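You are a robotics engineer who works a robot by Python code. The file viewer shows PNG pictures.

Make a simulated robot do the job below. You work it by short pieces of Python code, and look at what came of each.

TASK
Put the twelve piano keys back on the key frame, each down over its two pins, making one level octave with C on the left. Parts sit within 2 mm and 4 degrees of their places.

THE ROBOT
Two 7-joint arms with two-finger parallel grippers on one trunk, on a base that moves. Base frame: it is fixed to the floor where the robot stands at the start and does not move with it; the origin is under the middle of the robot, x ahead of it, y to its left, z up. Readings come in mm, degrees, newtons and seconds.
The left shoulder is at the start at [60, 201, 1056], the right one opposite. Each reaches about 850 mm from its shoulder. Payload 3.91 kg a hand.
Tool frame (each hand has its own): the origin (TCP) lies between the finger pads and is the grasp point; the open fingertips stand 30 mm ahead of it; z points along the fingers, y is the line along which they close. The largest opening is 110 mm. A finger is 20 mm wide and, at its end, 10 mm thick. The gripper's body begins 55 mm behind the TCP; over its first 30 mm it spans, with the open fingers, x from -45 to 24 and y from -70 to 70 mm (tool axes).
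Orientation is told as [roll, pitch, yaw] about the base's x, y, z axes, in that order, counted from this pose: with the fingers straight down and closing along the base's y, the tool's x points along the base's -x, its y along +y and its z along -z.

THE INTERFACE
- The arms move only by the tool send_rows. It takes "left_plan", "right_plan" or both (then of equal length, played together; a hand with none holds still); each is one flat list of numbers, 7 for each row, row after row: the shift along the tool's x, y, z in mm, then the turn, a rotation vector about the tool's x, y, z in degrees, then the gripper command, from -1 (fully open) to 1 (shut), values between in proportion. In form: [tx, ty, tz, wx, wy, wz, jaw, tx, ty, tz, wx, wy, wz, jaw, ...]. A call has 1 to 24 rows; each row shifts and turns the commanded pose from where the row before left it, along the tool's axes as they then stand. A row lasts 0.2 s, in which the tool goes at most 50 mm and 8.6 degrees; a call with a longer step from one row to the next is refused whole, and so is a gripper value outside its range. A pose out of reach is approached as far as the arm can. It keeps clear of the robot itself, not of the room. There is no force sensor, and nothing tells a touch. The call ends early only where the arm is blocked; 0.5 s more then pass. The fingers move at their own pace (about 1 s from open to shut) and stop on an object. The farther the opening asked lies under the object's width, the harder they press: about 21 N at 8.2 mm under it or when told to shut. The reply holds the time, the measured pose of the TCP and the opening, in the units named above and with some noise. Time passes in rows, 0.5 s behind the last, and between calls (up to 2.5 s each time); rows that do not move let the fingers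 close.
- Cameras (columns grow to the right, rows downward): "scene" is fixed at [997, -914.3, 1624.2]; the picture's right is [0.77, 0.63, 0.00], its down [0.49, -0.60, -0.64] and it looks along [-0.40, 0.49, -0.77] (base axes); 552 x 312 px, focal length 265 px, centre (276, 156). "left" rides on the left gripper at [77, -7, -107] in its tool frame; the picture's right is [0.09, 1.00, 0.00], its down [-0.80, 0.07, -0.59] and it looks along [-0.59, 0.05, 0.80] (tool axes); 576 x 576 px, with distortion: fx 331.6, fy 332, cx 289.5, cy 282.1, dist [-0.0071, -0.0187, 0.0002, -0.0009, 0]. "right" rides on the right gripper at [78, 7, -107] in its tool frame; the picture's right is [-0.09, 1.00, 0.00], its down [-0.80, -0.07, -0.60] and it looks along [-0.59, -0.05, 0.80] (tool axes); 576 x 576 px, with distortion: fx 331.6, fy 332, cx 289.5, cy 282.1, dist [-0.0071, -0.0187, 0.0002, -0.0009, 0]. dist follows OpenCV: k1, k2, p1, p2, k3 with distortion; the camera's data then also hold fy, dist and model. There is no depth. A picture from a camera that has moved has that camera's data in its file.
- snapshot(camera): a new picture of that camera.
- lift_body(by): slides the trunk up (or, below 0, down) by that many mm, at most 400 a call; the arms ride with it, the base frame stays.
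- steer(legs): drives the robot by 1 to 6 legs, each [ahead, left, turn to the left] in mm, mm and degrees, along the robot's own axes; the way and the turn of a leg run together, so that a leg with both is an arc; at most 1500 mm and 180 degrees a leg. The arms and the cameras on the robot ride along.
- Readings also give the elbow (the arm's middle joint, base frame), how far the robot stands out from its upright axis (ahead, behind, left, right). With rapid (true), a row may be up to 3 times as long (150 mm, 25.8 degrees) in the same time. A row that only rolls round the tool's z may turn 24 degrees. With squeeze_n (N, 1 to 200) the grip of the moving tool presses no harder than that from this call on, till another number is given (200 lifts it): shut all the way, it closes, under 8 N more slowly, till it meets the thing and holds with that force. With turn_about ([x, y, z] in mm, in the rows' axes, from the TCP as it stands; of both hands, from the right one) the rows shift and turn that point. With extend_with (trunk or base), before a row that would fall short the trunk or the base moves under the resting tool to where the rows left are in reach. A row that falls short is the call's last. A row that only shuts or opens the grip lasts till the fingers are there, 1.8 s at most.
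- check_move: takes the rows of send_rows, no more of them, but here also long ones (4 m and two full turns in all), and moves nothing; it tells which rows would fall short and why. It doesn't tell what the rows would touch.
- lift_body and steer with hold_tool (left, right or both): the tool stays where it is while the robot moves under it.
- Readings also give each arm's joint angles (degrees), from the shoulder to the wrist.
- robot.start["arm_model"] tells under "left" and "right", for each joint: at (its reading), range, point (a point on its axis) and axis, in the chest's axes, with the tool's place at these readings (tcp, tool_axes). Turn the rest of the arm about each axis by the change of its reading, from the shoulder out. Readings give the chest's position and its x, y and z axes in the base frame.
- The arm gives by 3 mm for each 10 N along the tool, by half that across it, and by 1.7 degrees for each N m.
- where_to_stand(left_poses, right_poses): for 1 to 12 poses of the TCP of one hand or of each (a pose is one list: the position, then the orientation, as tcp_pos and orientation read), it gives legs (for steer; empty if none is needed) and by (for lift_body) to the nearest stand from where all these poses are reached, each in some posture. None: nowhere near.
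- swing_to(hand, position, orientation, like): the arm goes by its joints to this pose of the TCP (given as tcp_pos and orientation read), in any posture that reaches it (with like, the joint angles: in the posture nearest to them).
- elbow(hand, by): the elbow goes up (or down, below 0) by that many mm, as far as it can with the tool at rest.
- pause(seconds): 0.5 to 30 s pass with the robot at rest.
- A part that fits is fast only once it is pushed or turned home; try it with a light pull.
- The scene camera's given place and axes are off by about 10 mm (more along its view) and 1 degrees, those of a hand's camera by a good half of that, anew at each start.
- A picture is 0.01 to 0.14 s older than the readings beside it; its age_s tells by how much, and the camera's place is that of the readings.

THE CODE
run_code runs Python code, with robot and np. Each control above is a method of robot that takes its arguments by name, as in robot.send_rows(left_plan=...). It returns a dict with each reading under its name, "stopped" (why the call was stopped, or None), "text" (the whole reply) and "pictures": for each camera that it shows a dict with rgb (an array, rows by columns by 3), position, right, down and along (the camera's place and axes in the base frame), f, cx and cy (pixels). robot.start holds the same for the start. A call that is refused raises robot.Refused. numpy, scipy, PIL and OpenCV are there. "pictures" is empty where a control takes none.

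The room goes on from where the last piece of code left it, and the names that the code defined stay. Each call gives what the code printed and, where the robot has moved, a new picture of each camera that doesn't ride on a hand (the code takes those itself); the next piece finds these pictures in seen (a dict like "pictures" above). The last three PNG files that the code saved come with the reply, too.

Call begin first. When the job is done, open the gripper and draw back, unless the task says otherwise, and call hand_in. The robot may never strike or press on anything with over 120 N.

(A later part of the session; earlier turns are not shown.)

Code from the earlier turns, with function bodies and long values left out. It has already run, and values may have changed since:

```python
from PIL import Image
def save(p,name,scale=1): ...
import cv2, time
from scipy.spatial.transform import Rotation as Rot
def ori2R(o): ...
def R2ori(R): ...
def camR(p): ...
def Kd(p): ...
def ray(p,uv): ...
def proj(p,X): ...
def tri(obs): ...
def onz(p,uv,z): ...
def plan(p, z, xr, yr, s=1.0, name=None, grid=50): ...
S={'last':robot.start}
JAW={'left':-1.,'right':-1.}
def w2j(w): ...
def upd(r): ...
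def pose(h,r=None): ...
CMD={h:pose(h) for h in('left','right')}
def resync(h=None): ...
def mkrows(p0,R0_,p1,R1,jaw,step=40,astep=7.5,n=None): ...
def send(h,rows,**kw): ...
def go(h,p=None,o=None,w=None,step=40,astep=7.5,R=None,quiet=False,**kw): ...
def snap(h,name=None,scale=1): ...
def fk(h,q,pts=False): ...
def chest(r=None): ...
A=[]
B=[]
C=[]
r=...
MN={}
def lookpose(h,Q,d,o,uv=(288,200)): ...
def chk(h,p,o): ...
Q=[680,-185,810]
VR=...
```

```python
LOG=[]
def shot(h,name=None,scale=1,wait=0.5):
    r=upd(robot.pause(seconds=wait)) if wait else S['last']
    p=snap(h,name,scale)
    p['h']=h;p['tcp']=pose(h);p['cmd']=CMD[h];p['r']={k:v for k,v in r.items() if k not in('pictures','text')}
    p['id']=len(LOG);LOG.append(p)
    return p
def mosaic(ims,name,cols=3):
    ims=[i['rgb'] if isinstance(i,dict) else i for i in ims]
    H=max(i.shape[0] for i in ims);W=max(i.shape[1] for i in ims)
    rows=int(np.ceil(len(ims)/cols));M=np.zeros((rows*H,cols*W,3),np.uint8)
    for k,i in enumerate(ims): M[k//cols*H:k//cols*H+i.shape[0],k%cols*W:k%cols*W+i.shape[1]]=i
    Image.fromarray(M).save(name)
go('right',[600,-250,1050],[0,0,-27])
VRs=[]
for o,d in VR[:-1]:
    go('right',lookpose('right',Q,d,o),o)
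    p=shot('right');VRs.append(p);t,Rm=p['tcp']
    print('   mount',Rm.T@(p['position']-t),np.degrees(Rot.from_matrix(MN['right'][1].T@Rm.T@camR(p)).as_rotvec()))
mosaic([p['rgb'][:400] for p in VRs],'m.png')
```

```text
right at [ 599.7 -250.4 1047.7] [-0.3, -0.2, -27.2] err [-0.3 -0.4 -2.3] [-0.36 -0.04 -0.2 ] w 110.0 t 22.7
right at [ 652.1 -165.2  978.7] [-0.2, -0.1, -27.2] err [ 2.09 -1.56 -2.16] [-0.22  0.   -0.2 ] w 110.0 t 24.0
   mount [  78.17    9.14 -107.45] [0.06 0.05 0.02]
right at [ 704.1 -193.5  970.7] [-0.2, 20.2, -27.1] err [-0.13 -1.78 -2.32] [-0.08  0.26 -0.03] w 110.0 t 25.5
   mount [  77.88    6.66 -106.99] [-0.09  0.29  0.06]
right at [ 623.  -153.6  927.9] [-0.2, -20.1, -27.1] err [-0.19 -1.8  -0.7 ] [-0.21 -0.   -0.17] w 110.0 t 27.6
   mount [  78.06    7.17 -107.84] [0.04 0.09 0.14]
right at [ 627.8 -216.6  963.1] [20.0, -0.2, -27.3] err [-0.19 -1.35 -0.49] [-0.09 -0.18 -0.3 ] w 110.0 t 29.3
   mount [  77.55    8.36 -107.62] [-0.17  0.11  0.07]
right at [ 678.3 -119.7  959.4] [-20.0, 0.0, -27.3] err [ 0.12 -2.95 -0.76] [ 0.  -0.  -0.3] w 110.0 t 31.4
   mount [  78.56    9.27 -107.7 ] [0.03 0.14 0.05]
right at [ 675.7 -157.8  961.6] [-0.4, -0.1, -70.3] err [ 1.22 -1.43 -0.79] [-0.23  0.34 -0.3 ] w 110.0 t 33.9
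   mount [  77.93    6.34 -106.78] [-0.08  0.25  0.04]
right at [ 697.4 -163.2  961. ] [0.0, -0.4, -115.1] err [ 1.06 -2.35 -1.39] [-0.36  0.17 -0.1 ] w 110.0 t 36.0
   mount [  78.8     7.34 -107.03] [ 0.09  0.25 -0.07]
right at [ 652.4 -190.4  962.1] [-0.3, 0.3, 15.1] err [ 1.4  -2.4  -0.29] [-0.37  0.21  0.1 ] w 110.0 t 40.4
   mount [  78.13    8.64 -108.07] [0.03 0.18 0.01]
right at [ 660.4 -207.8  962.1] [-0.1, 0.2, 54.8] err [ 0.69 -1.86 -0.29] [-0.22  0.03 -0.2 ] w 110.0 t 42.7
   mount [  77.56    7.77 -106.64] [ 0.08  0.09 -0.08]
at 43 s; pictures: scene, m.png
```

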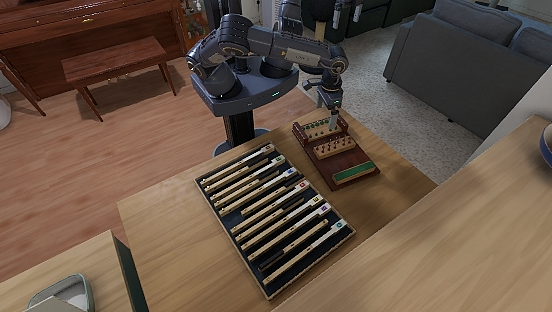

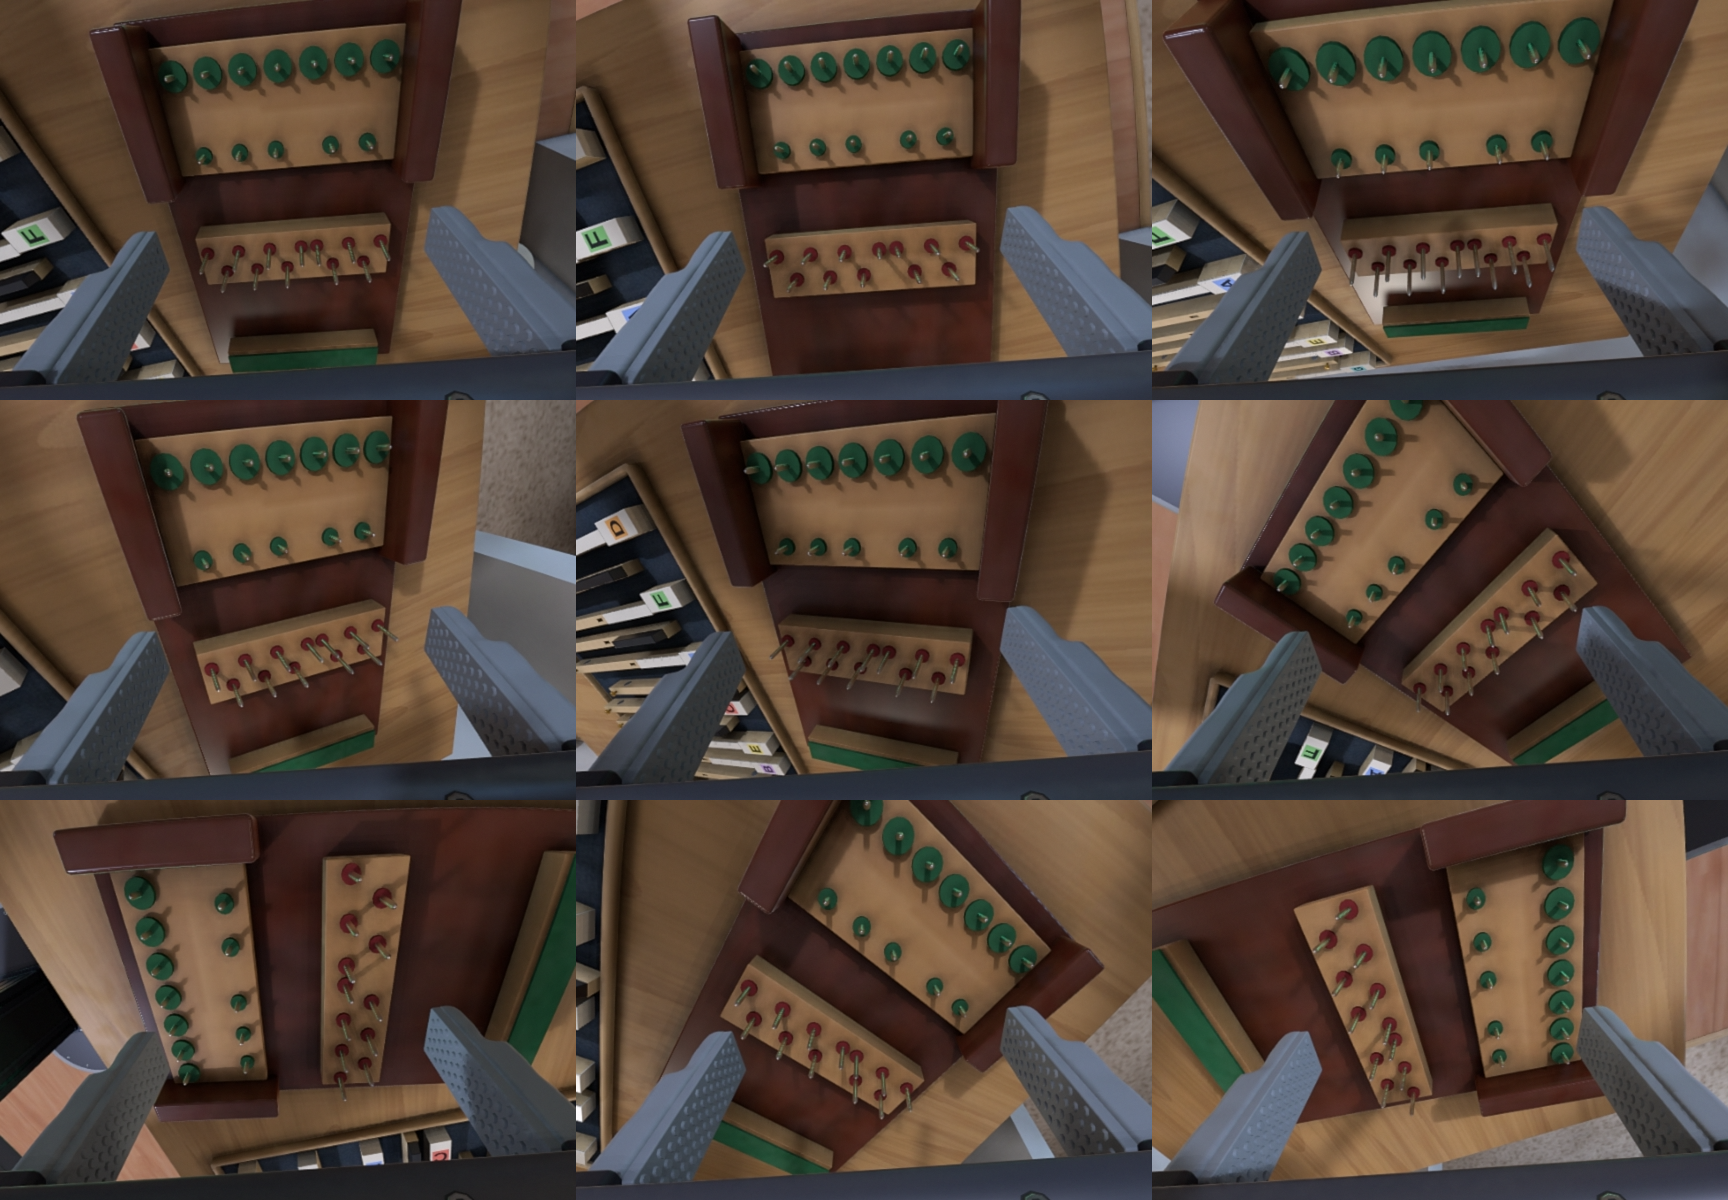

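```python
def blobs(p,kind):
    im=cv2.resize(p['rgb'].astype(np.uint8),None,fx=4,fy=4,interpolation=cv2.INTER_CUBIC).astype(float)
    im=cv2.GaussianBlur(im,(0,0),2)
    Rr,G,B=im[...,0],im[...,1],im[...,2];Sm=Rr+G+B+10
    if kind=='g': m=((G-Rr)/Sm>0.04)&((G-B)/Sm>0.04)
    else: m=((Rr-G)/Sm>0.27)&((G-B)/Sm<0.06)
    m=cv2.morphologyEx(m.astype(np.uint8),cv2.MORPH_OPEN,np.ones((3,3)))
    m=cv2.morphologyEx(m,cv2.MORPH_CLOSE,cv2.getStructuringElement(cv2.MORPH_ELLIPSE,(9,9)))
    cs,_=cv2.findContours(m,cv2.RETR_EXTERNAL,cv2.CHAIN_APPROX_NONE);out=[]
    for c in cs:
        hl=cv2.convexHull(c);a=cv2.contourArea(hl)/16
        if a<30 or a>2500: continue
        # fit ellipse to contour points on the hull
        pts=c[:,0].astype(np.float32)
        dd=np.array([cv2.pointPolygonTest(hl,(float(x),float(y)),True) for x,y in pts])
        pp=pts[dd<1.5]
        if len(pp)<20: continue
        e=cv2.fitEllipse(pp)
        for it in range(3):
            th=np.radians(e[2]);q=(pp-e[0])@np.array([[np.cos(th),-np.sin(th)],[np.sin(th),np.cos(th)]])
            rr=np.hypot(q[:,0]/(e[1][0]/2),q[:,1]/(e[1][1]/2));res=(rr-1)*np.mean(e[1])/2
            k=res>-max(1.0,1.2*res.std())
            if k.sum()>20: pp=pp[k];e=cv2.fitEllipse(pp)
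        out.append(((e[0][0]+.5)/4-.5,(e[0][1]+.5)/4-.5,e[1][0]/4,e[1][1]/4,e[2],res.std()/4))
    return np.array(out)
def drawb(p,s=2):
    im=cv2.resize(p['rgb'].astype(np.uint8),None,fx=s,fy=s,interpolation=cv2.INTER_CUBIC)
    for k in 'gr':
        for b in blobs(p,k): cv2.ellipse(im,(((b[0]+.5)*s-.5,(b[1]+.5)*s-.5),(b[2]*s,b[3]*s),b[4]),(255,255,0),1)
    return im
mosaic([drawb(VRs[i])[:720] for i in (0,1,2,6)],'m.png',2)
```

```text
at 43 s; pictures: none, as the robot has not moved
```

View /workdir/runs/start0/m.png

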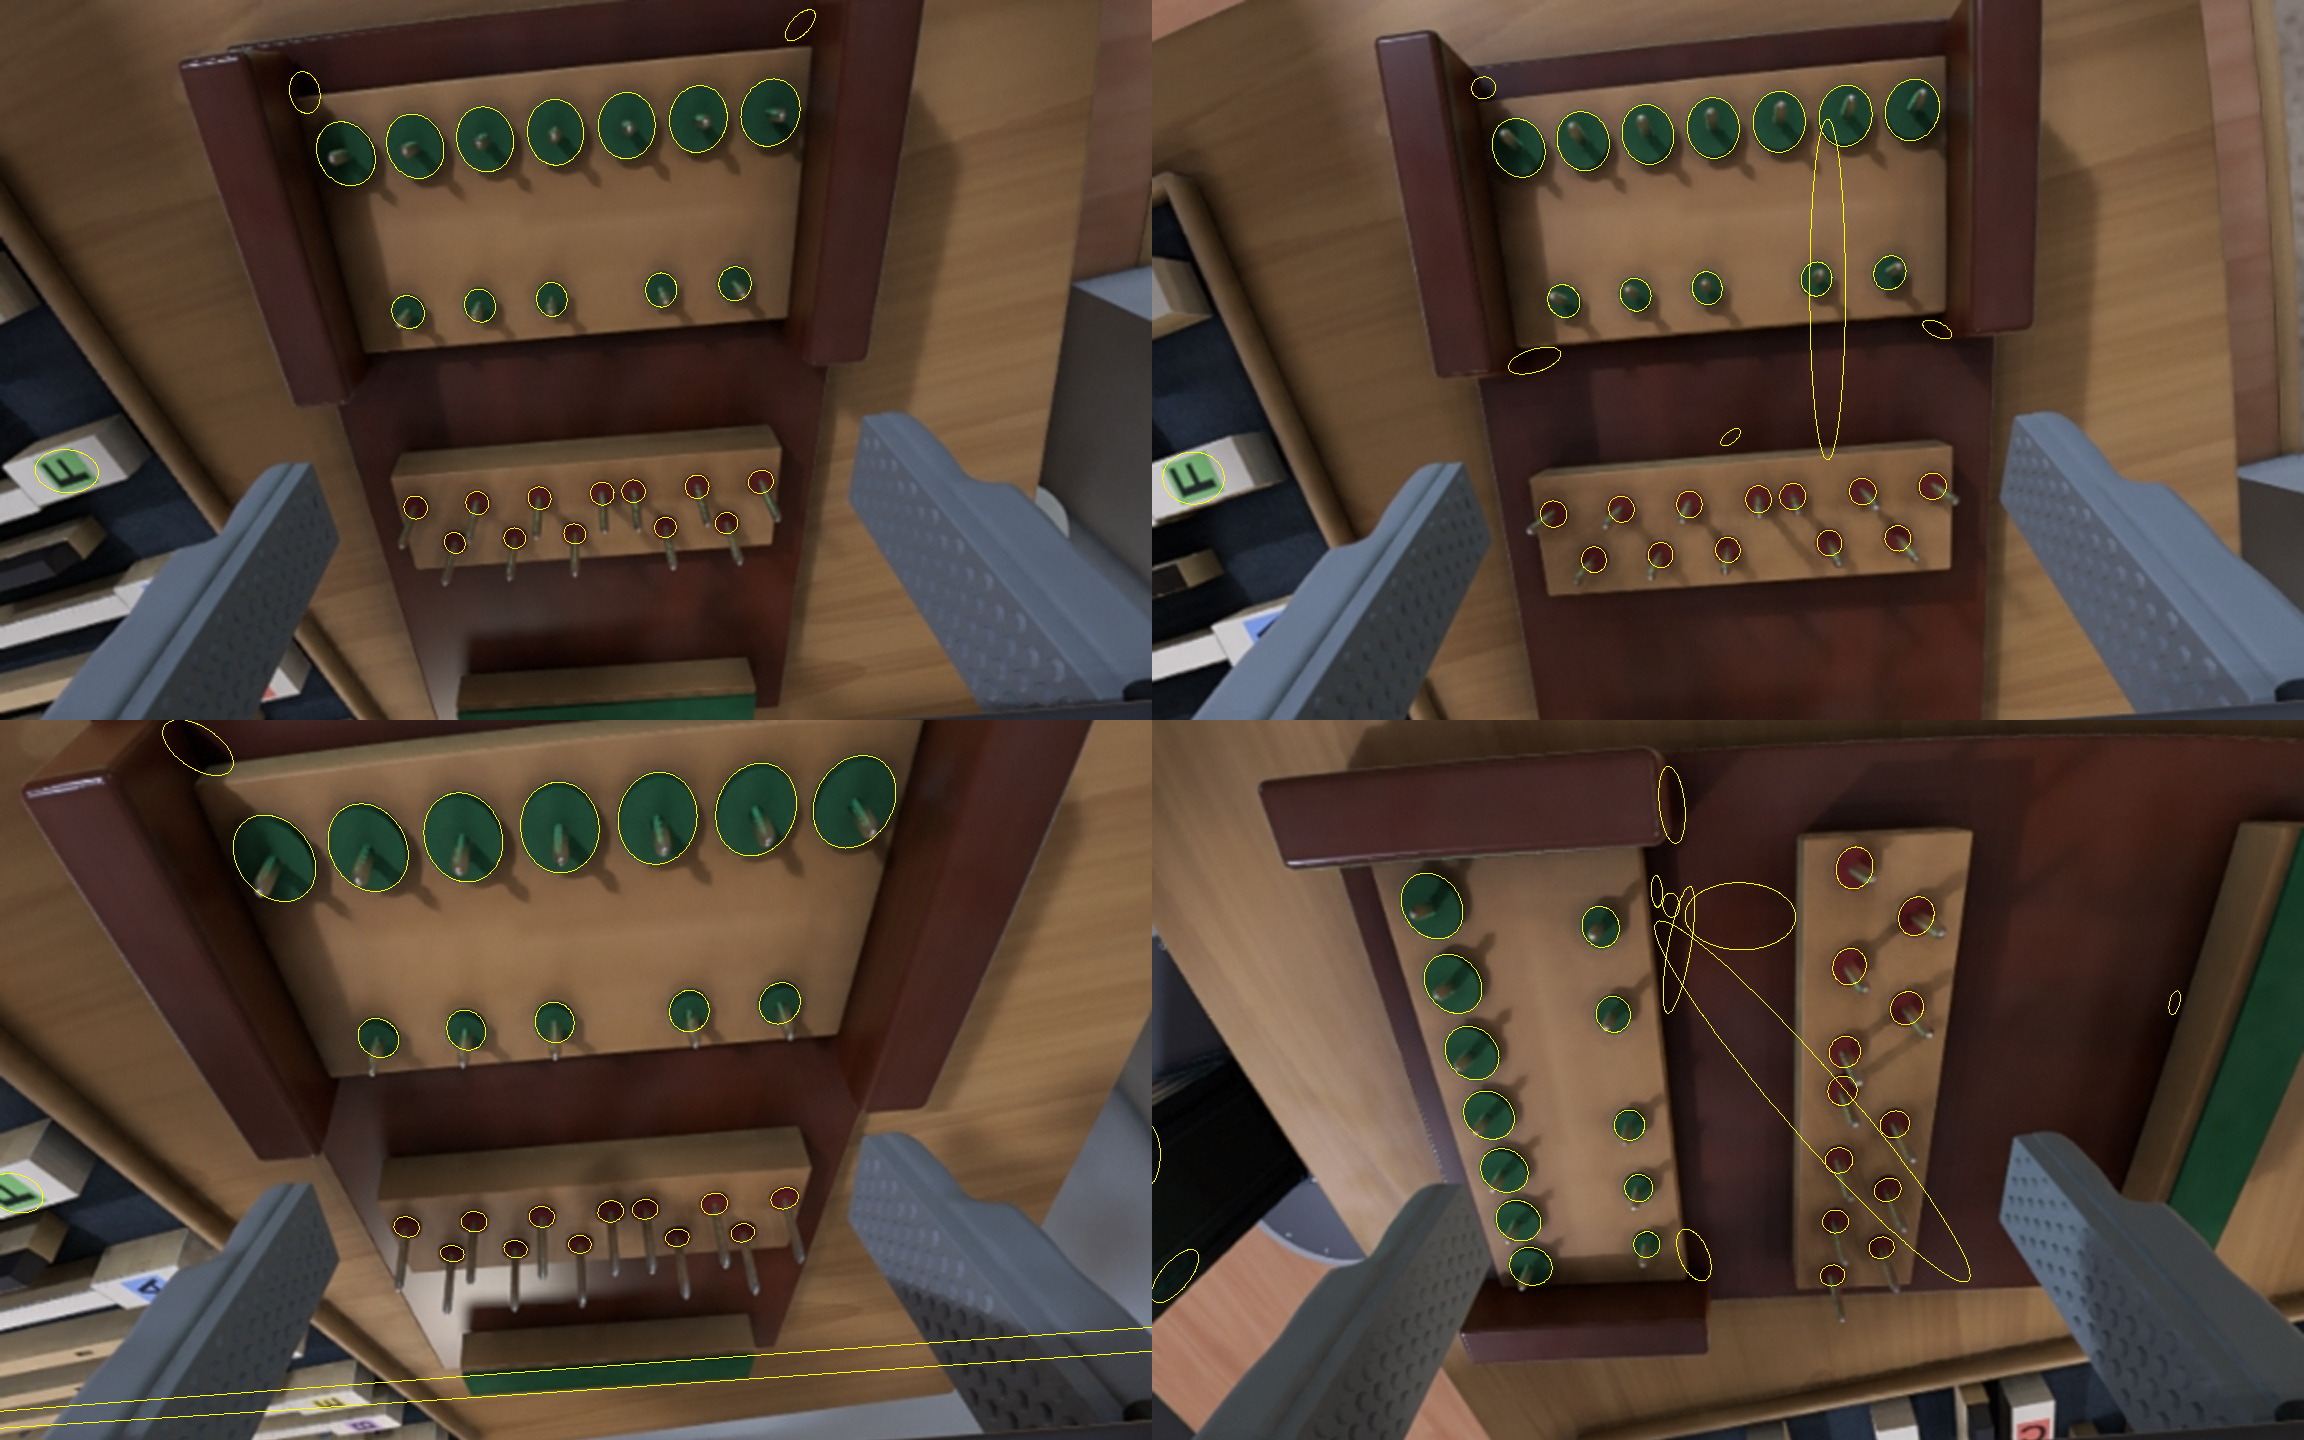

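```python
from scipy.optimize import least_squares
NAMES=['C','C#','D','D#','E','F','F#','G','G#','A','A#','B']
WH=[0,2,4,5,7,9,11];BL=[1,3,6,8,10]
def init(view,G,Rr):
    return np.array(G+Rr)/2
# front pins C..B, then balance pins C..B
v0=np.array([(770,113),(735,284),(698,119),(661,290),(627,126),(556,132),(552,299),(485,139),(480,305),(415,146),(408,312),(346,153),
 (761,482),(727,523),(697,486),(665,527),(634,491),(602,493),(575,533),(539,498),(514,538),(477,503),(455,543),(415,507)])/2
v2=(np.array([(854,802),(780,1003),(756,809),(689,1011),(657,818),(560,827),(555,1022),(463,837),(466,1030),(368,847),(378,1038),(274,858),
 (784,1198),(743,1232),(714,1204),(678,1238),(645,1209),(611,1211),(580,1244),(542,1216),(515,1249),(474,1221),(452,1253),(406,1227)])-[0,720])/2
v1=(np.array([(1912,110),(1890,273),(1846,116),(1817,279),(1779,122),(1713,128),(1707,288),(1648,134),(1635,295),(1583,141),(1563,301),(1519,148),
 (1933,486),(1898,538),(1863,491),(1829,543),(1793,496),(1758,499),(1728,550),(1689,504),(1660,555),(1621,509),(1593,559),(1553,514)])-[1152,0])/2
X0=np.array([tri([(VRs[0],v0[i]),(VRs[1],v1[i]),(VRs[2],v2[i])])[0] for i in range(24)]);print(X0)
def pnp(p,X,uv,guess=None):
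    g=guess or p
    K,d=Kd(p);Rc=camR(g);Rc=Rot.from_matrix(Rc).as_matrix();c=np.array(g['position'])
    def f(x):
        q=withpose(p,c+x[:3],Rc@Rot.from_rotvec(x[3:]/200).as_matrix());return (proj(q,X)-uv).ravel()
    s=least_squares(f,np.zeros(6),loss='soft_l1',f_scale=0.3)
    return withpose(p,c+s.x[:3],Rc@Rot.from_rotvec(s.x[3:]/200).as_matrix()),s.fun.reshape(-1,2)
def withpose(p,c,Rc):
    q=dict(p);q['position']=c;q['right'],q['down'],q['along']=Rc.T;return q
DIA=np.array([20 if i in WH else 12 for i in range(12)]+[11]*12)
def match(p,X,guess=None,tol=14):
    if 'bl' not in p: p['bl']={k:blobs(p,k) for k in 'gr'}
    g=guess or p;pr_=proj(g,X);dep=(X-g['position'])@np.array(g['along']);cand=[]
    for i in range(24):
        b=p['bl']['g' if i<12 else 'r']
        if not len(b): continue
        ex=DIA[i]*331.6/dep[i]
        for bb in b:
            if 0.8*ex<max(bb[2:4])<1.45*ex and min(bb[2:4])>0.4*ex and bb[5]<0.5 and np.hypot(*(bb[:2]-pr_[i]))<tol and min(bb[:2])>ex/2 and bb[0]<576-ex/2: cand.append((i,bb[:2],bb[:2]-pr_[i]))
    if not cand: return np.array([],int),np.zeros((0,2))
    D=np.array([c[2] for c in cand]);sc=[(np.linalg.norm(D-d,axis=1)<3.5).sum() for d in D];d0=D[np.argmax(sc)]
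    best={}
    for i,uv,d in cand:
        e=np.linalg.norm(d-d0)
        if e<6 and (i not in best or e<best[i][0]): best[i]=(e,uv)
    idx=np.array(sorted(best));return idx,np.array([best[i][1] for i in idx])
OBS=[]
for p in VRs:
    idx,uv=match(p,X0);q,res=pnp(p,X0[idx],uv);OBS.append((p,q,idx,uv));print(len(idx),res.std(),np.abs(res).max())
```

```text
[[ 627.73  -71.26  812.61]
 [ 673.33 -105.22  812.03]
 [ 616.38  -93.02  812.01]
 [ 659.98 -130.97  812.12]
 [ 604.95 -115.16  811.92]
 [ 593.38 -137.17  811.74]
 [ 639.86 -169.62  811.92]
 [ 581.82 -159.37  811.79]
 [ 626.57 -195.69  811.52]
 [ 570.25 -181.74  811.36]
 [ 613.03 -221.88  811.68]
 [ 558.63 -204.14  811.22]
 [ 754.84 -131.39  822.4 ]
 [ 767.06 -153.93  822.36]
 [ 741.37 -157.07  822.81]
 [ 753.5  -179.76  823.03]
 [ 728.23 -182.77  822.75]
 [ 721.81 -195.83  822.17]
 [ 733.95 -218.44  822.21]
 [ 708.52 -221.89  822.08]
 [ 720.62 -244.8   822.29]
 [ 695.3  -247.87  822.  ]
 [ 707.32 -270.63  822.28]
 [ 681.69 -273.84  822.45]]
24 0.11861280796515798 0.3211371799596918
24 0.19938689069362495 0.4255660734889375
24 0.24886578634307446 0.8729903559487866
22 0.22074235939640194 0.6798764509870807
21 0.19466011861351082 0.7353935718224989
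22 0.15161825602683013 0.40239974897298225
24 0.2681574807143563 0.491735703017639
21 0.22380573251945377 0.6217835322145788
24 0.31984629167641815 0.6991310150217771
at 43 s; pictures: none, as the robot has not moved
```

```python
def T_(t,Rm):
    T=np.eye(4);T[:3,:3]=Rot.from_matrix(Rm).as_matrix();T[:3,3]=t;return T
def dT(x): return T_(x[:3],Rot.from_rotvec(np.radians(x[3:])).as_matrix())
def Tlog(T): return np.r_[T[:3,3],np.degrees(Rot.from_matrix(T[:3,:3]).as_rotvec())]
inv=np.linalg.inv
MNOM={'right':T_([78,7,-107],MN['right'][1]),'left':T_([77,-7,-107],MN['left'][1])}
def Tcam(p): return T_(p['position'],camR(p))
def src(p,kind):
    h=p['h']
    if kind=='cam': return Tcam(p)@inv(MNOM[h])
    if kind=='tcp': return T_(*p['tcp'])
    if kind=='cmd': return T_(*p['cmd'])
    if kind=='fk':
        a,b=fk(h,p['r'][h+'_joint angles']);c,Rc=chest(p['r']);return T_(c+Rc@a,Rc@b)
def withT(p,T): return withpose(p,T[:3,3],T[:3,:3])
def BA(OBS,kind,X0,h='right',sp=0.7,sa=0.15):
    n=len(OBS);Ts=[src(o[0],kind) for o in OBS]
    def f(x):
        X=x[:72].reshape(24,3);M=MNOM[h]@dT(x[72:78]);out=[]
        for k,(p,q,idx,uv) in enumerate(OBS):
            e=x[78+6*k:84+6*k]
            out.append((proj(withT(p,Ts[k]@dT(e)@M),X[idx])-uv).ravel()/0.2)
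            out.append(e/np.array([sp]*3+[sa]*3))
        out.append(x[72:78]/np.array([5,5,5,1,1,1]))
        return np.concatenate(out)
    s=least_squares(f,np.r_[X0.ravel(),np.zeros(6+6*n)],loss='soft_l1',f_scale=2,x_scale='jac')
    return s.x[:72].reshape(24,3),MNOM[h]@dT(s.x[72:78]),s.x[78:].reshape(n,6),s
RES={}
for kind in('cam','tcp','cmd','fk'):
    X,M,E,s=BA(OBS,kind,X0);RES[kind]=(X,M,E)
    print(kind,'cost',s.cost,'mount',s.x[72:78],'std',E.std(0),'Xmean',X.mean(0),'pitch',np.linalg.norm(X[0]-X[11])/6)
    if kind=='cam': print(E)
```

```text
cam cost 38.17765352819423 mount [-3.36  0.37 10.88 -0.21  0.56  0.24] std [0.54 0.59 0.74 0.05 0.04 0.07] Xmean [ 673.35 -180.04  817.27] pitch 24.12450690391015
[[ 1.39 -0.51 -0.61 -0.   -0.04 -0.06]
 [-0.12  1.01 -0.51 -0.04 -0.04  0.04]
 [-0.26  0.92  1.23  0.02  0.   -0.16]
 [ 0.09 -0.33  0.25  0.04  0.06  0.03]
 [ 0.17 -0.37  0.24  0.07  0.07 -0.03]
 [-0.11  0.4  -0.1  -0.07  0.04  0.04]
 [-0.57 -0.3  -0.6   0.02 -0.02  0.02]
 [ 0.13 -0.74  1.38  0.05 -0.05  0.04]
 [-0.47  0.06 -0.65 -0.1  -0.03  0.06]]
tcp cost 34.61659154871765 mount [-2.76  0.86 12.14 -0.17  0.75  0.21] std [0.73 0.28 0.39 0.04 0.06 0.05] Xmean [ 673.37 -180.47  818.61] pitch 23.889854306532428
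cmd cost 33.48166577008043 mount [-2.89  1.74  6.08 -0.22  0.72  0.19] std [0.39 0.46 0.54 0.07 0.05 0.08] Xmean [ 672.7  -178.02  818.19] pitch 24.564394558328274
fk cost 37.574530020044 mount [-3.05  1.44  7.73 -0.19  0.7   0.24] std [0.75 0.48 0.8  0.05 0.03 0.04] Xmean [ 671.69 -179.35  820.07] pitch 24.27449555779179
at 43 s; pictures: none, as the robot has not moved
```

```python
FA=np.radians(-27.3);fu=np.array([np.cos(FA),np.sin(FA),0]);fv=np.array([-np.sin(FA),np.cos(FA),0]);ez=np.array([0,0,1.])
go('right',[650,-170,1000],[0,0,-27])
Qc=np.array([673,-180,0.])
V2=[(-10,0,910,0),(-20,70,930,0),(-20,-70,930,0),(-110,0,960,0),(-40,130,1080,0),(-40,-130,1080,0),(-200,0,1080,0),(-80,0,1180,0)]
new=[]
for a,b,z,pt in V2:
    go('right',Qc+a*fu+b*fv+z*ez,[0,pt,-27]);p=shot('right');new.append(p)
    idx,uv=match(p,X0);q,res=pnp(p,X0[idx],uv);OBS.append((p,q,idx,uv));print(len(idx),res.std(),np.abs(res).max())
VRs+=new
mosaic([p['rgb'][:400] for p in new],'m.png')
for kind in('cam','tcp','cmd','fk'):
    X,M,E,s=BA(OBS,kind,X0);RES[kind]=(X,M,E)
    print(kind,'cost',s.cost,'mount',s.x[72:78],'std',E.std(0),'Xmean',X.mean(0),'pitch',np.linalg.norm(X[0]-X[11])/6)
```

```text
right at [ 652.4 -171.1 1000. ] [-0.1, 0.2, -27.1] err [ 2.4 -1.1  0. ] [ 0.    0.22 -0.1 ] w 110.0 t 45.8
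right at [ 665.1 -177.7  909.2] [-0.2, 0.3, -26.8] err [ 0.99 -2.29 -0.8 ] [-0.04  0.36  0.2 ] w 110.0 t 46.9
22 0.15853305268092893 0.42808274635723365
right at [ 687.4 -110.1  929.4] [-0.3, 0.3, -26.9] err [ 0.07 -1.48 -0.6 ] [-0.13  0.4   0.1 ] w 110.0 t 48.2
19 0.1855819702149261 0.7227002093312649
right at [ 622.2 -235.3  929.9] [-0.1, 0.2, -26.8] err [-0.92 -2.27 -0.1 ] [0.   0.22 0.2 ] w 110.0 t 49.9
20 0.5534246859615392 3.2846894916814335
right at [ 577.7 -133.2  959.5] [-0.3, 0.2, -26.9] err [ 2.45 -3.65 -0.5 ] [-0.18  0.31  0.1 ] w 110.0 t 51.4
24 0.16079646187610325 0.47042669347166566
right at [ 698.9  -49.9 1076.5] [-0.1, 0.3, -26.8] err [ 1.82 -3.77 -3.5 ] [0.05 0.31 0.2 ] w 110.0 t 53.7
21 0.17334980186792354 0.4826486896141091
right at [ 577.8 -279.3 1077.8] [-0.1, 0.2, -26.8] err [-0.03 -2.13 -2.2 ] [0.   0.22 0.2 ] w 110.0 t 56.5
22 0.1638685431358072 0.5323996273883154
right at [ 498.   -91.3 1080. ] [-0.3, 0.2, -26.9] err [ 2.72 -3.03  0.  ] [-0.18  0.31  0.1 ] w 110.0 t 58.7
12 0.11195315343588493 0.3765085217060573
right at [ 603.4 -145.6 1179. ] [-0.2, 0.3, -26.8] err [ 1.49 -2.29 -1.  ] [-0.04  0.36  0.2 ] w 110.0 t 60.5
12 0.10474181561504098 0.3450626005979984
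cam cost 91.03149357795442 mount [-3.16 -1.24 17.34 -0.19  0.5   0.29] std [0.5  0.54 0.56 0.07 0.06 0.07] Xmean [ 673.51 -180.23  817.41] pitch 23.52145759575818
tcp cost 83.00798297540919 mount [-2.37 -0.31 17.1  -0.19  0.62  0.43] std [0.55 0.3  0.33 0.06 0.08 0.04] Xmean [ 673.47 -180.46  818.62] pitch 23.42812191419029
cmd cost 100.65335752833502 mount [-2.86 -0.42 15.84 -0.19  0.71  0.22] std [0.57 0.69 0.54 0.08 0.09 0.17] Xmean [ 673.11 -178.17  818.38] pitch 23.63647971896657
fk cost 87.86597958884317 mount [-3.06 -0.35 15.51 -0.2   0.67  0.31] std [0.63 0.48 0.56 0.07 0.05 0.04] Xmean [ 671.93 -179.37  820.15] pitch 23.527546264153074
at 61 s; pictures: scene, m.png
```

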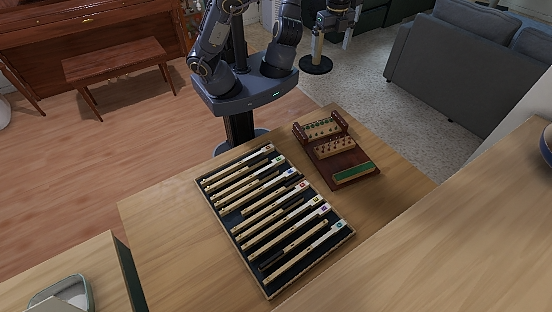

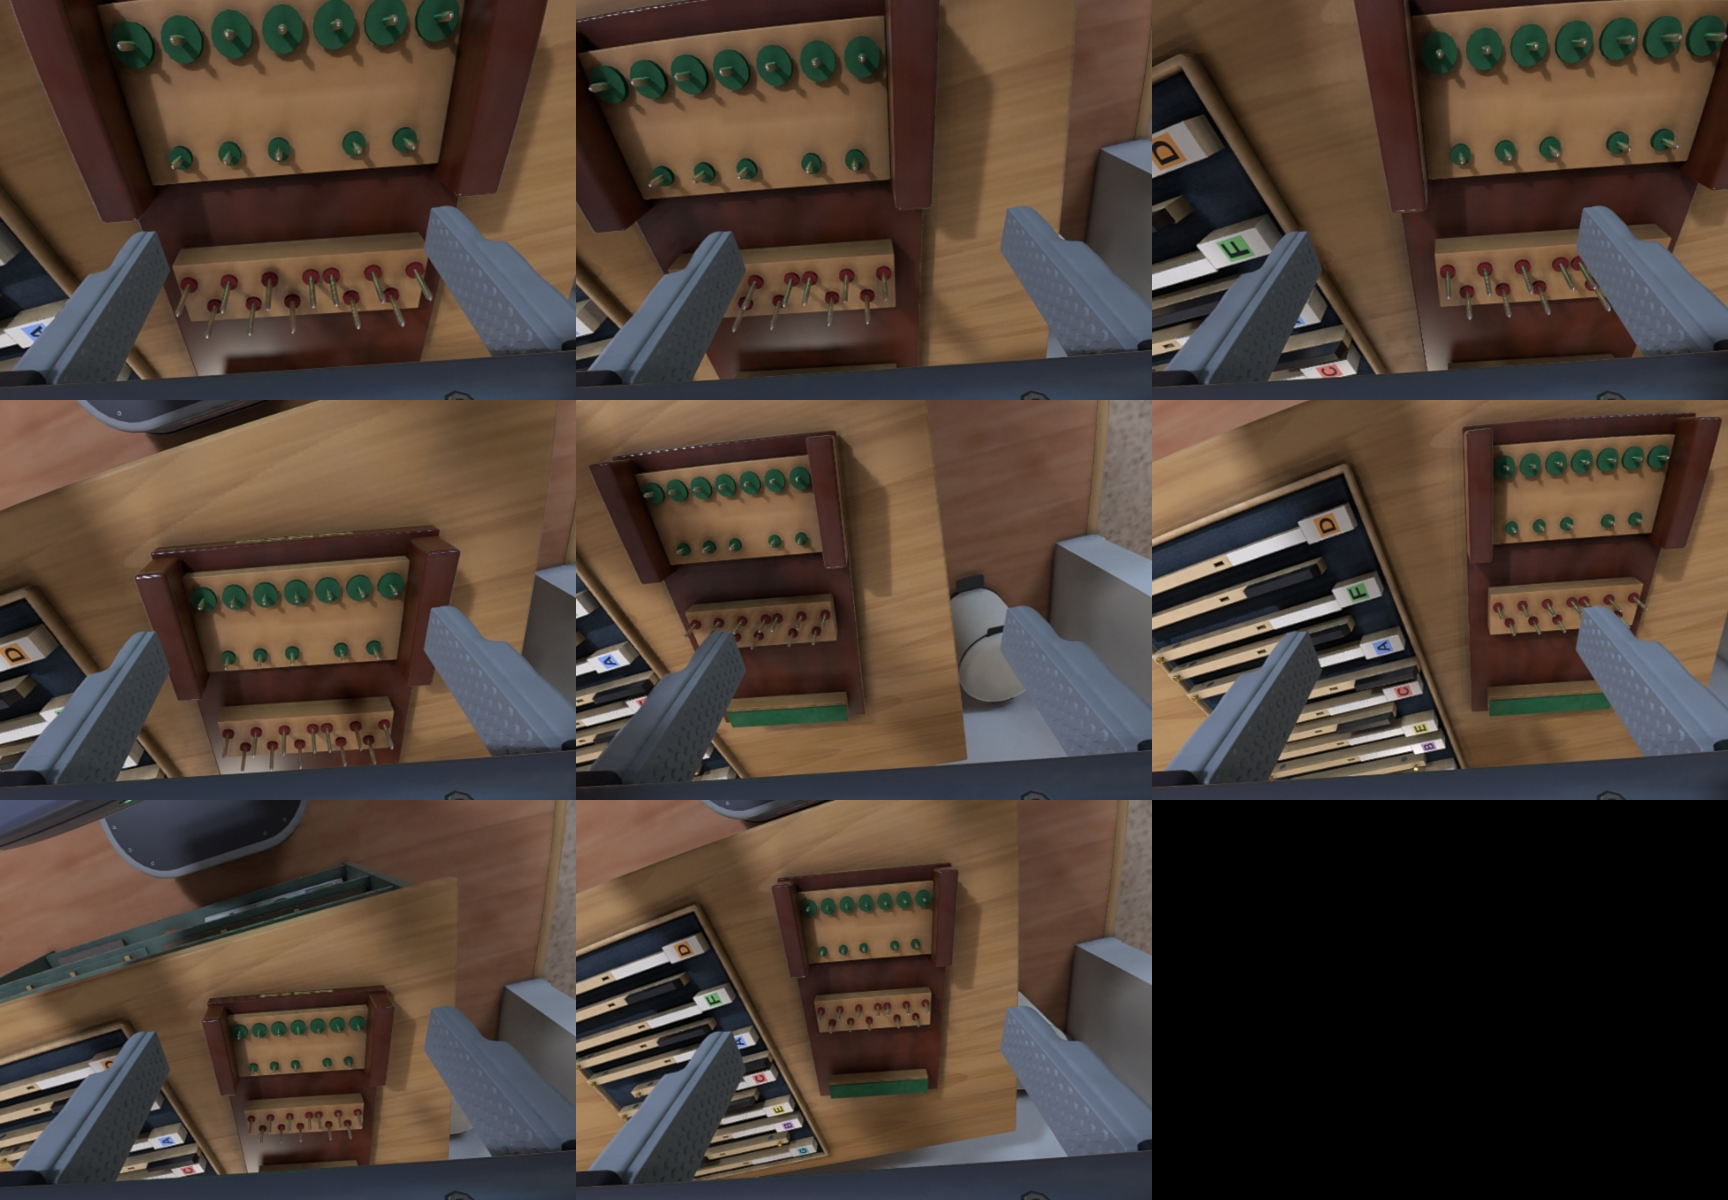

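```python
X,M,E=RES['tcp'];MC={'right':M};print(E);print(M)
def camTool(h):
    p=[q for q in LOG if q['h']==h][-1];return withT(p,MC[h])
def crop(p,c,half,s,pts=None,lines=None,grid=0,gain=1.0):
    hx,hy=(half,half) if np.isscalar(half) else half
    x0,y0=int(round(c[0]-hx)),int(round(c[1]-hy))
    Mx=np.array([[s,0,-(x0-.5)*s-.5],[0,s,-(y0-.5)*s-.5]],float)
    im=cv2.warpAffine(p['rgb'].astype(np.uint8),Mx,(int(2*hx*s),int(2*hy*s)),flags=cv2.INTER_CUBIC)
    if gain!=1: im=(255*(im/255.)**(1/gain)).astype(np.uint8)
    tf=lambda q:(np.array(q,float).reshape(-1,2)@Mx[:,:2].T+Mx[:,2])
    if pts is not None:
        for q in tf(pts): cv2.circle(im,tuple(int(v) for v in np.round(q*16)),2*16,(255,0,255),1,cv2.LINE_AA,4)
    for L in lines or []:
        col=(0,255,255)
        if isinstance(L,tuple): L,col=L
        cv2.polylines(im,[np.round(tf(L)*16).astype(np.int32)],False,col,1,cv2.LINE_AA,4)
    if grid:
        for g in range(int(np.ceil(x0/grid)*grid),int(x0+2*hx),grid):
            c_=int(tf([g,0])[0,0]);cv2.line(im,(c_,0),(c_,6),(255,255,0),1);cv2.putText(im,str(g),(c_-12,18),0,0.38,(255,255,0),1)
        for g in range(int(np.ceil(y0/grid)*grid),int(y0+2*hy),grid):
            c_=int(tf([0,g])[0,1]);cv2.line(im,(0,c_),(6,c_),(255,255,0),1);cv2.putText(im,str(g),(8,c_+4),0,0.38,(255,255,0),1)
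    return im
go('right',[560,-60,1000],[0,0,-27])
FS=[];ims=[]
for w in (110,60,24,12,0):
    go('right',w=w);p=shot('right',wait=1);FS.append(p);ww=p['r']['right_gripper_width'];print(ww)
    ct=camTool('right');L=[]
    for sg in(-1,1):
        L.append(proj(ct,np.array([[10,sg*ww/2,-20],[10,sg*ww/2,30],[-10,sg*ww/2,30],[-10,sg*ww/2,-20]])))
        L.append(proj(ct,np.array([[10,sg*ww/2,30],[10,sg*(ww/2+10),30],[10,sg*(ww/2+10),0]])))
    ims.append(crop(p,(295,280),(200,100) ,2,lines=L,grid=20) if w>50 else crop(p,(295,280),(200,100),2,lines=L,grid=20))
mosaic(ims,'m.png',2)
```

```text
[[ 1.55  0.18 -0.22 -0.    0.05 -0.03]
 [-0.04  0.18 -0.08 -0.11 -0.05  0.  ]
 [-0.35  0.14  0.26  0.05  0.1  -0.04]
 [-0.59  0.36 -0.05  0.01 -0.1   0.1 ]
 [ 0.52  0.32  0.21  0.04  0.22 -0.05]
 [-0.49 -0.62  0.24 -0.03  0.02 -0.  ]
 [ 0.31 -0.16 -0.23  0.09  0.07 -0.12]
 [ 0.66 -0.04  0.6  -0.02 -0.01  0.02]
 [-0.15 -0.14  0.08 -0.04  0.02  0.02]
 [-0.58 -0.42  0.51 -0.04  0.05 -0.01]
 [ 0.11 -0.24 -0.18  0.13  0.03  0.04]
 [-0.59 -0.53 -0.17 -0.06 -0.04  0.  ]
 [ 0.2   0.11 -0.28  0.03 -0.04  0.01]
 [ 0.35  0.31 -0.6  -0.   -0.05  0.03]
 [-0.39  0.42 -0.51  0.   -0.16  0.02]
 [-0.37 -0.02  0.38 -0.01 -0.06 -0.01]
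 [ 0.17  0.03  0.19 -0.04  0.    0.01]]
[[ -0.09  -0.8   -0.6   68.35]
 [  1.    -0.08  -0.04   3.72]
 [ -0.01  -0.6    0.8  -93.06]
 [  0.     0.     0.     1.  ]]
right at [559.6 -61.6 999.2] [-0.3, 0.3, -26.9] err [-0.4 -1.6 -0.8] [-0.13  0.4   0.1 ] w 110.0 t 62.7
right at [559.6 -61.7 999.6] [-0.2, 0.2, -26.9] err [-0.4 -1.7 -0.4] [-0.09  0.27  0.1 ] w 110.0 t 62.9
110.0
right at [561.1 -62.3 999.5] [0.0, -0.1, -27.2] err [ 1.1 -2.3 -0.5] [-0.05 -0.09 -0.2 ] w 59.6 t 65.1
59.6
right at [561.4 -62.2 999.7] [-0.1, 0.0, -27.2] err [ 1.4 -2.2 -0.3] [-0.09  0.05 -0.2 ] w 23.5 t 66.9
23.5
right at [ 561.8  -62.1 1000. ] [-0.1, 0.0, -27.2] err [ 1.8 -2.1  0. ] [-0.09  0.05 -0.2 ] w 12.0 t 68.7
12.0
right at [561.  -61.8 999.6] [-0.1, 0.0, -27.2] err [ 1.  -1.8 -0.4] [-0.09  0.05 -0.2 ] w 0.1 t 70.5
0.1
at 72 s; pictures: scene, m.png
```

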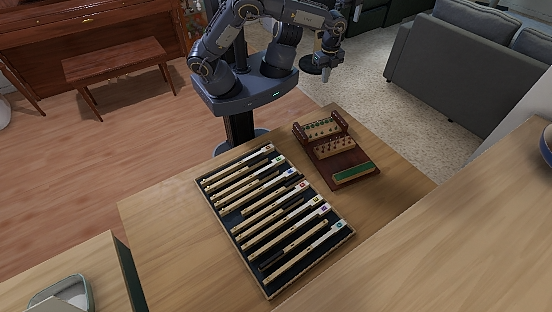

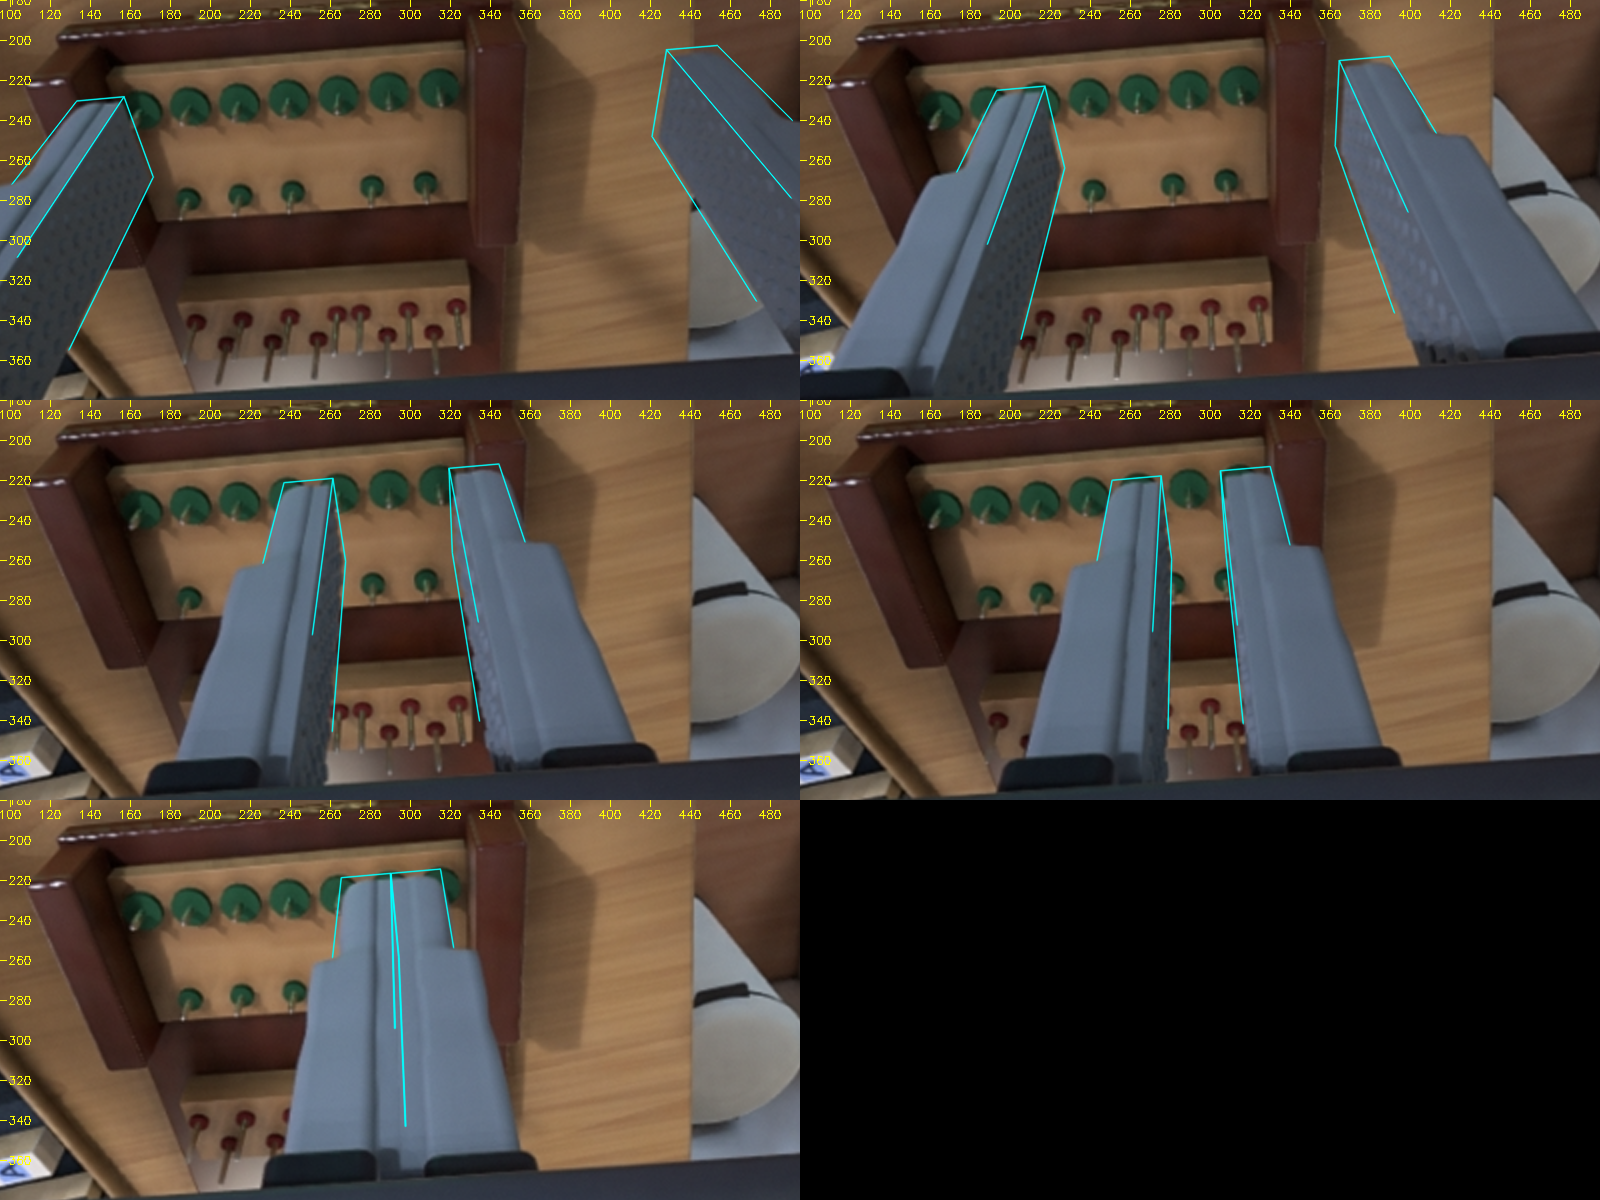

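```python
go('right',w=110)
X,M,E=RES['tcp']
c0=X[WH].mean(0)
# direction from all four rows
D=np.vstack([X[g]-X[g].mean(0) for g in (WH,BL,[12+i for i in WH],[12+i for i in BL])])
v=np.linalg.svd(D[:,:2])[2][0];v=v*np.sign(v[1]);fv=np.r_[v,0];fu=np.array([v[1],-v[0],0]);FA=np.degrees(np.arctan2(fu[1],fu[0]));print(FA,c0)
XF=(X-c0)@np.array([fu,fv,ez]).T;XF[:,2]+=c0[2]
for i in range(12): print(NAMES[i],XF[i],XF[12+i])
TF=T_([c0[0],c0[1],0],np.array([fu,fv,ez]).T)
def F2W(q): return np.array(q,float)@TF[:3,:3].T+TF[:3,3]
def W2F(q): return (np.array(q,float)-TF[:3,3])@TF[:3,:3]
CAMS=[withT(o[0],src(o[0],'tcp')@dT(E[k])@M) for k,o in enumerate(OBS)]
ims=[]
for k,cc,hf in ((2,(300,255),(130,50)),(9,(300,295),(140,50)),(2,(300,110),(140,80))):
    q=CAMS[k];L=[];pts=[]
    for i in (0,1,5,6,11,12,13,17,18,23):
        pts+=[proj(q,X[i]+ez*h) for h in (0,10,20,30)]
    ims.append(crop(q,cc,hf,5,pts=pts,grid=20))
mosaic(ims,'m.png',1)
```

```text
right at [561.8 -62.  999.2] [0.0, 0.0, -27.2] err [ 1.8 -2.  -0.8] [ 0.   0.  -0.2] w 110.1 t 73.1
-27.565751414904852 [ 601.53 -142.59  813.54]
C [ -0.03  70.28 813.43] [132.3   75.08 823.63]
C# [ 52.75  61.44 813.46] [152.23  61.4  823.73]
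D [ -0.05  46.82 813.43] [132.34  47.78 823.64]
D# [ 52.77  34.13 813.51] [152.27  34.09 823.72]
E [ -0.04  23.4  813.5 ] [132.39  20.37 823.52]
F [ -0.01  -0.02 813.56] [132.35   6.87 823.56]
F# [ 52.76  -6.83 813.53] [152.16  -6.8  823.81]
G [  0.01 -23.41 813.6 ] [132.32 -20.47 823.67]
G# [ 52.77 -34.08 813.58] [152.19 -34.11 823.81]
A [  0.04 -46.78 813.64] [132.29 -47.74 823.64]
A# [ 52.77 -61.55 813.64] [152.15 -61.4  823.86]
B [  0.08 -70.29 813.65] [132.27 -74.99 823.77]
at 73 s; pictures: scene
```

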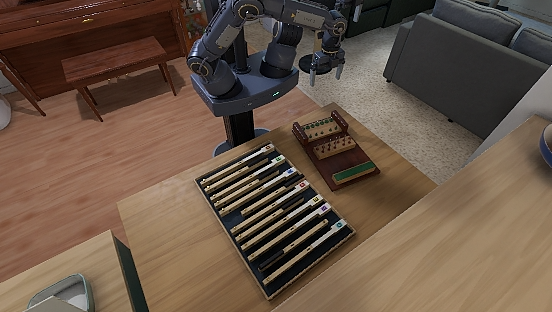

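```python
Image.fromarray(np.vstack([ims[0][:,:1300],ims[1][:,:1300],ims[2][:,:1300]])).save('m.png')
```

```text
at 73 s; pictures: m.png
```

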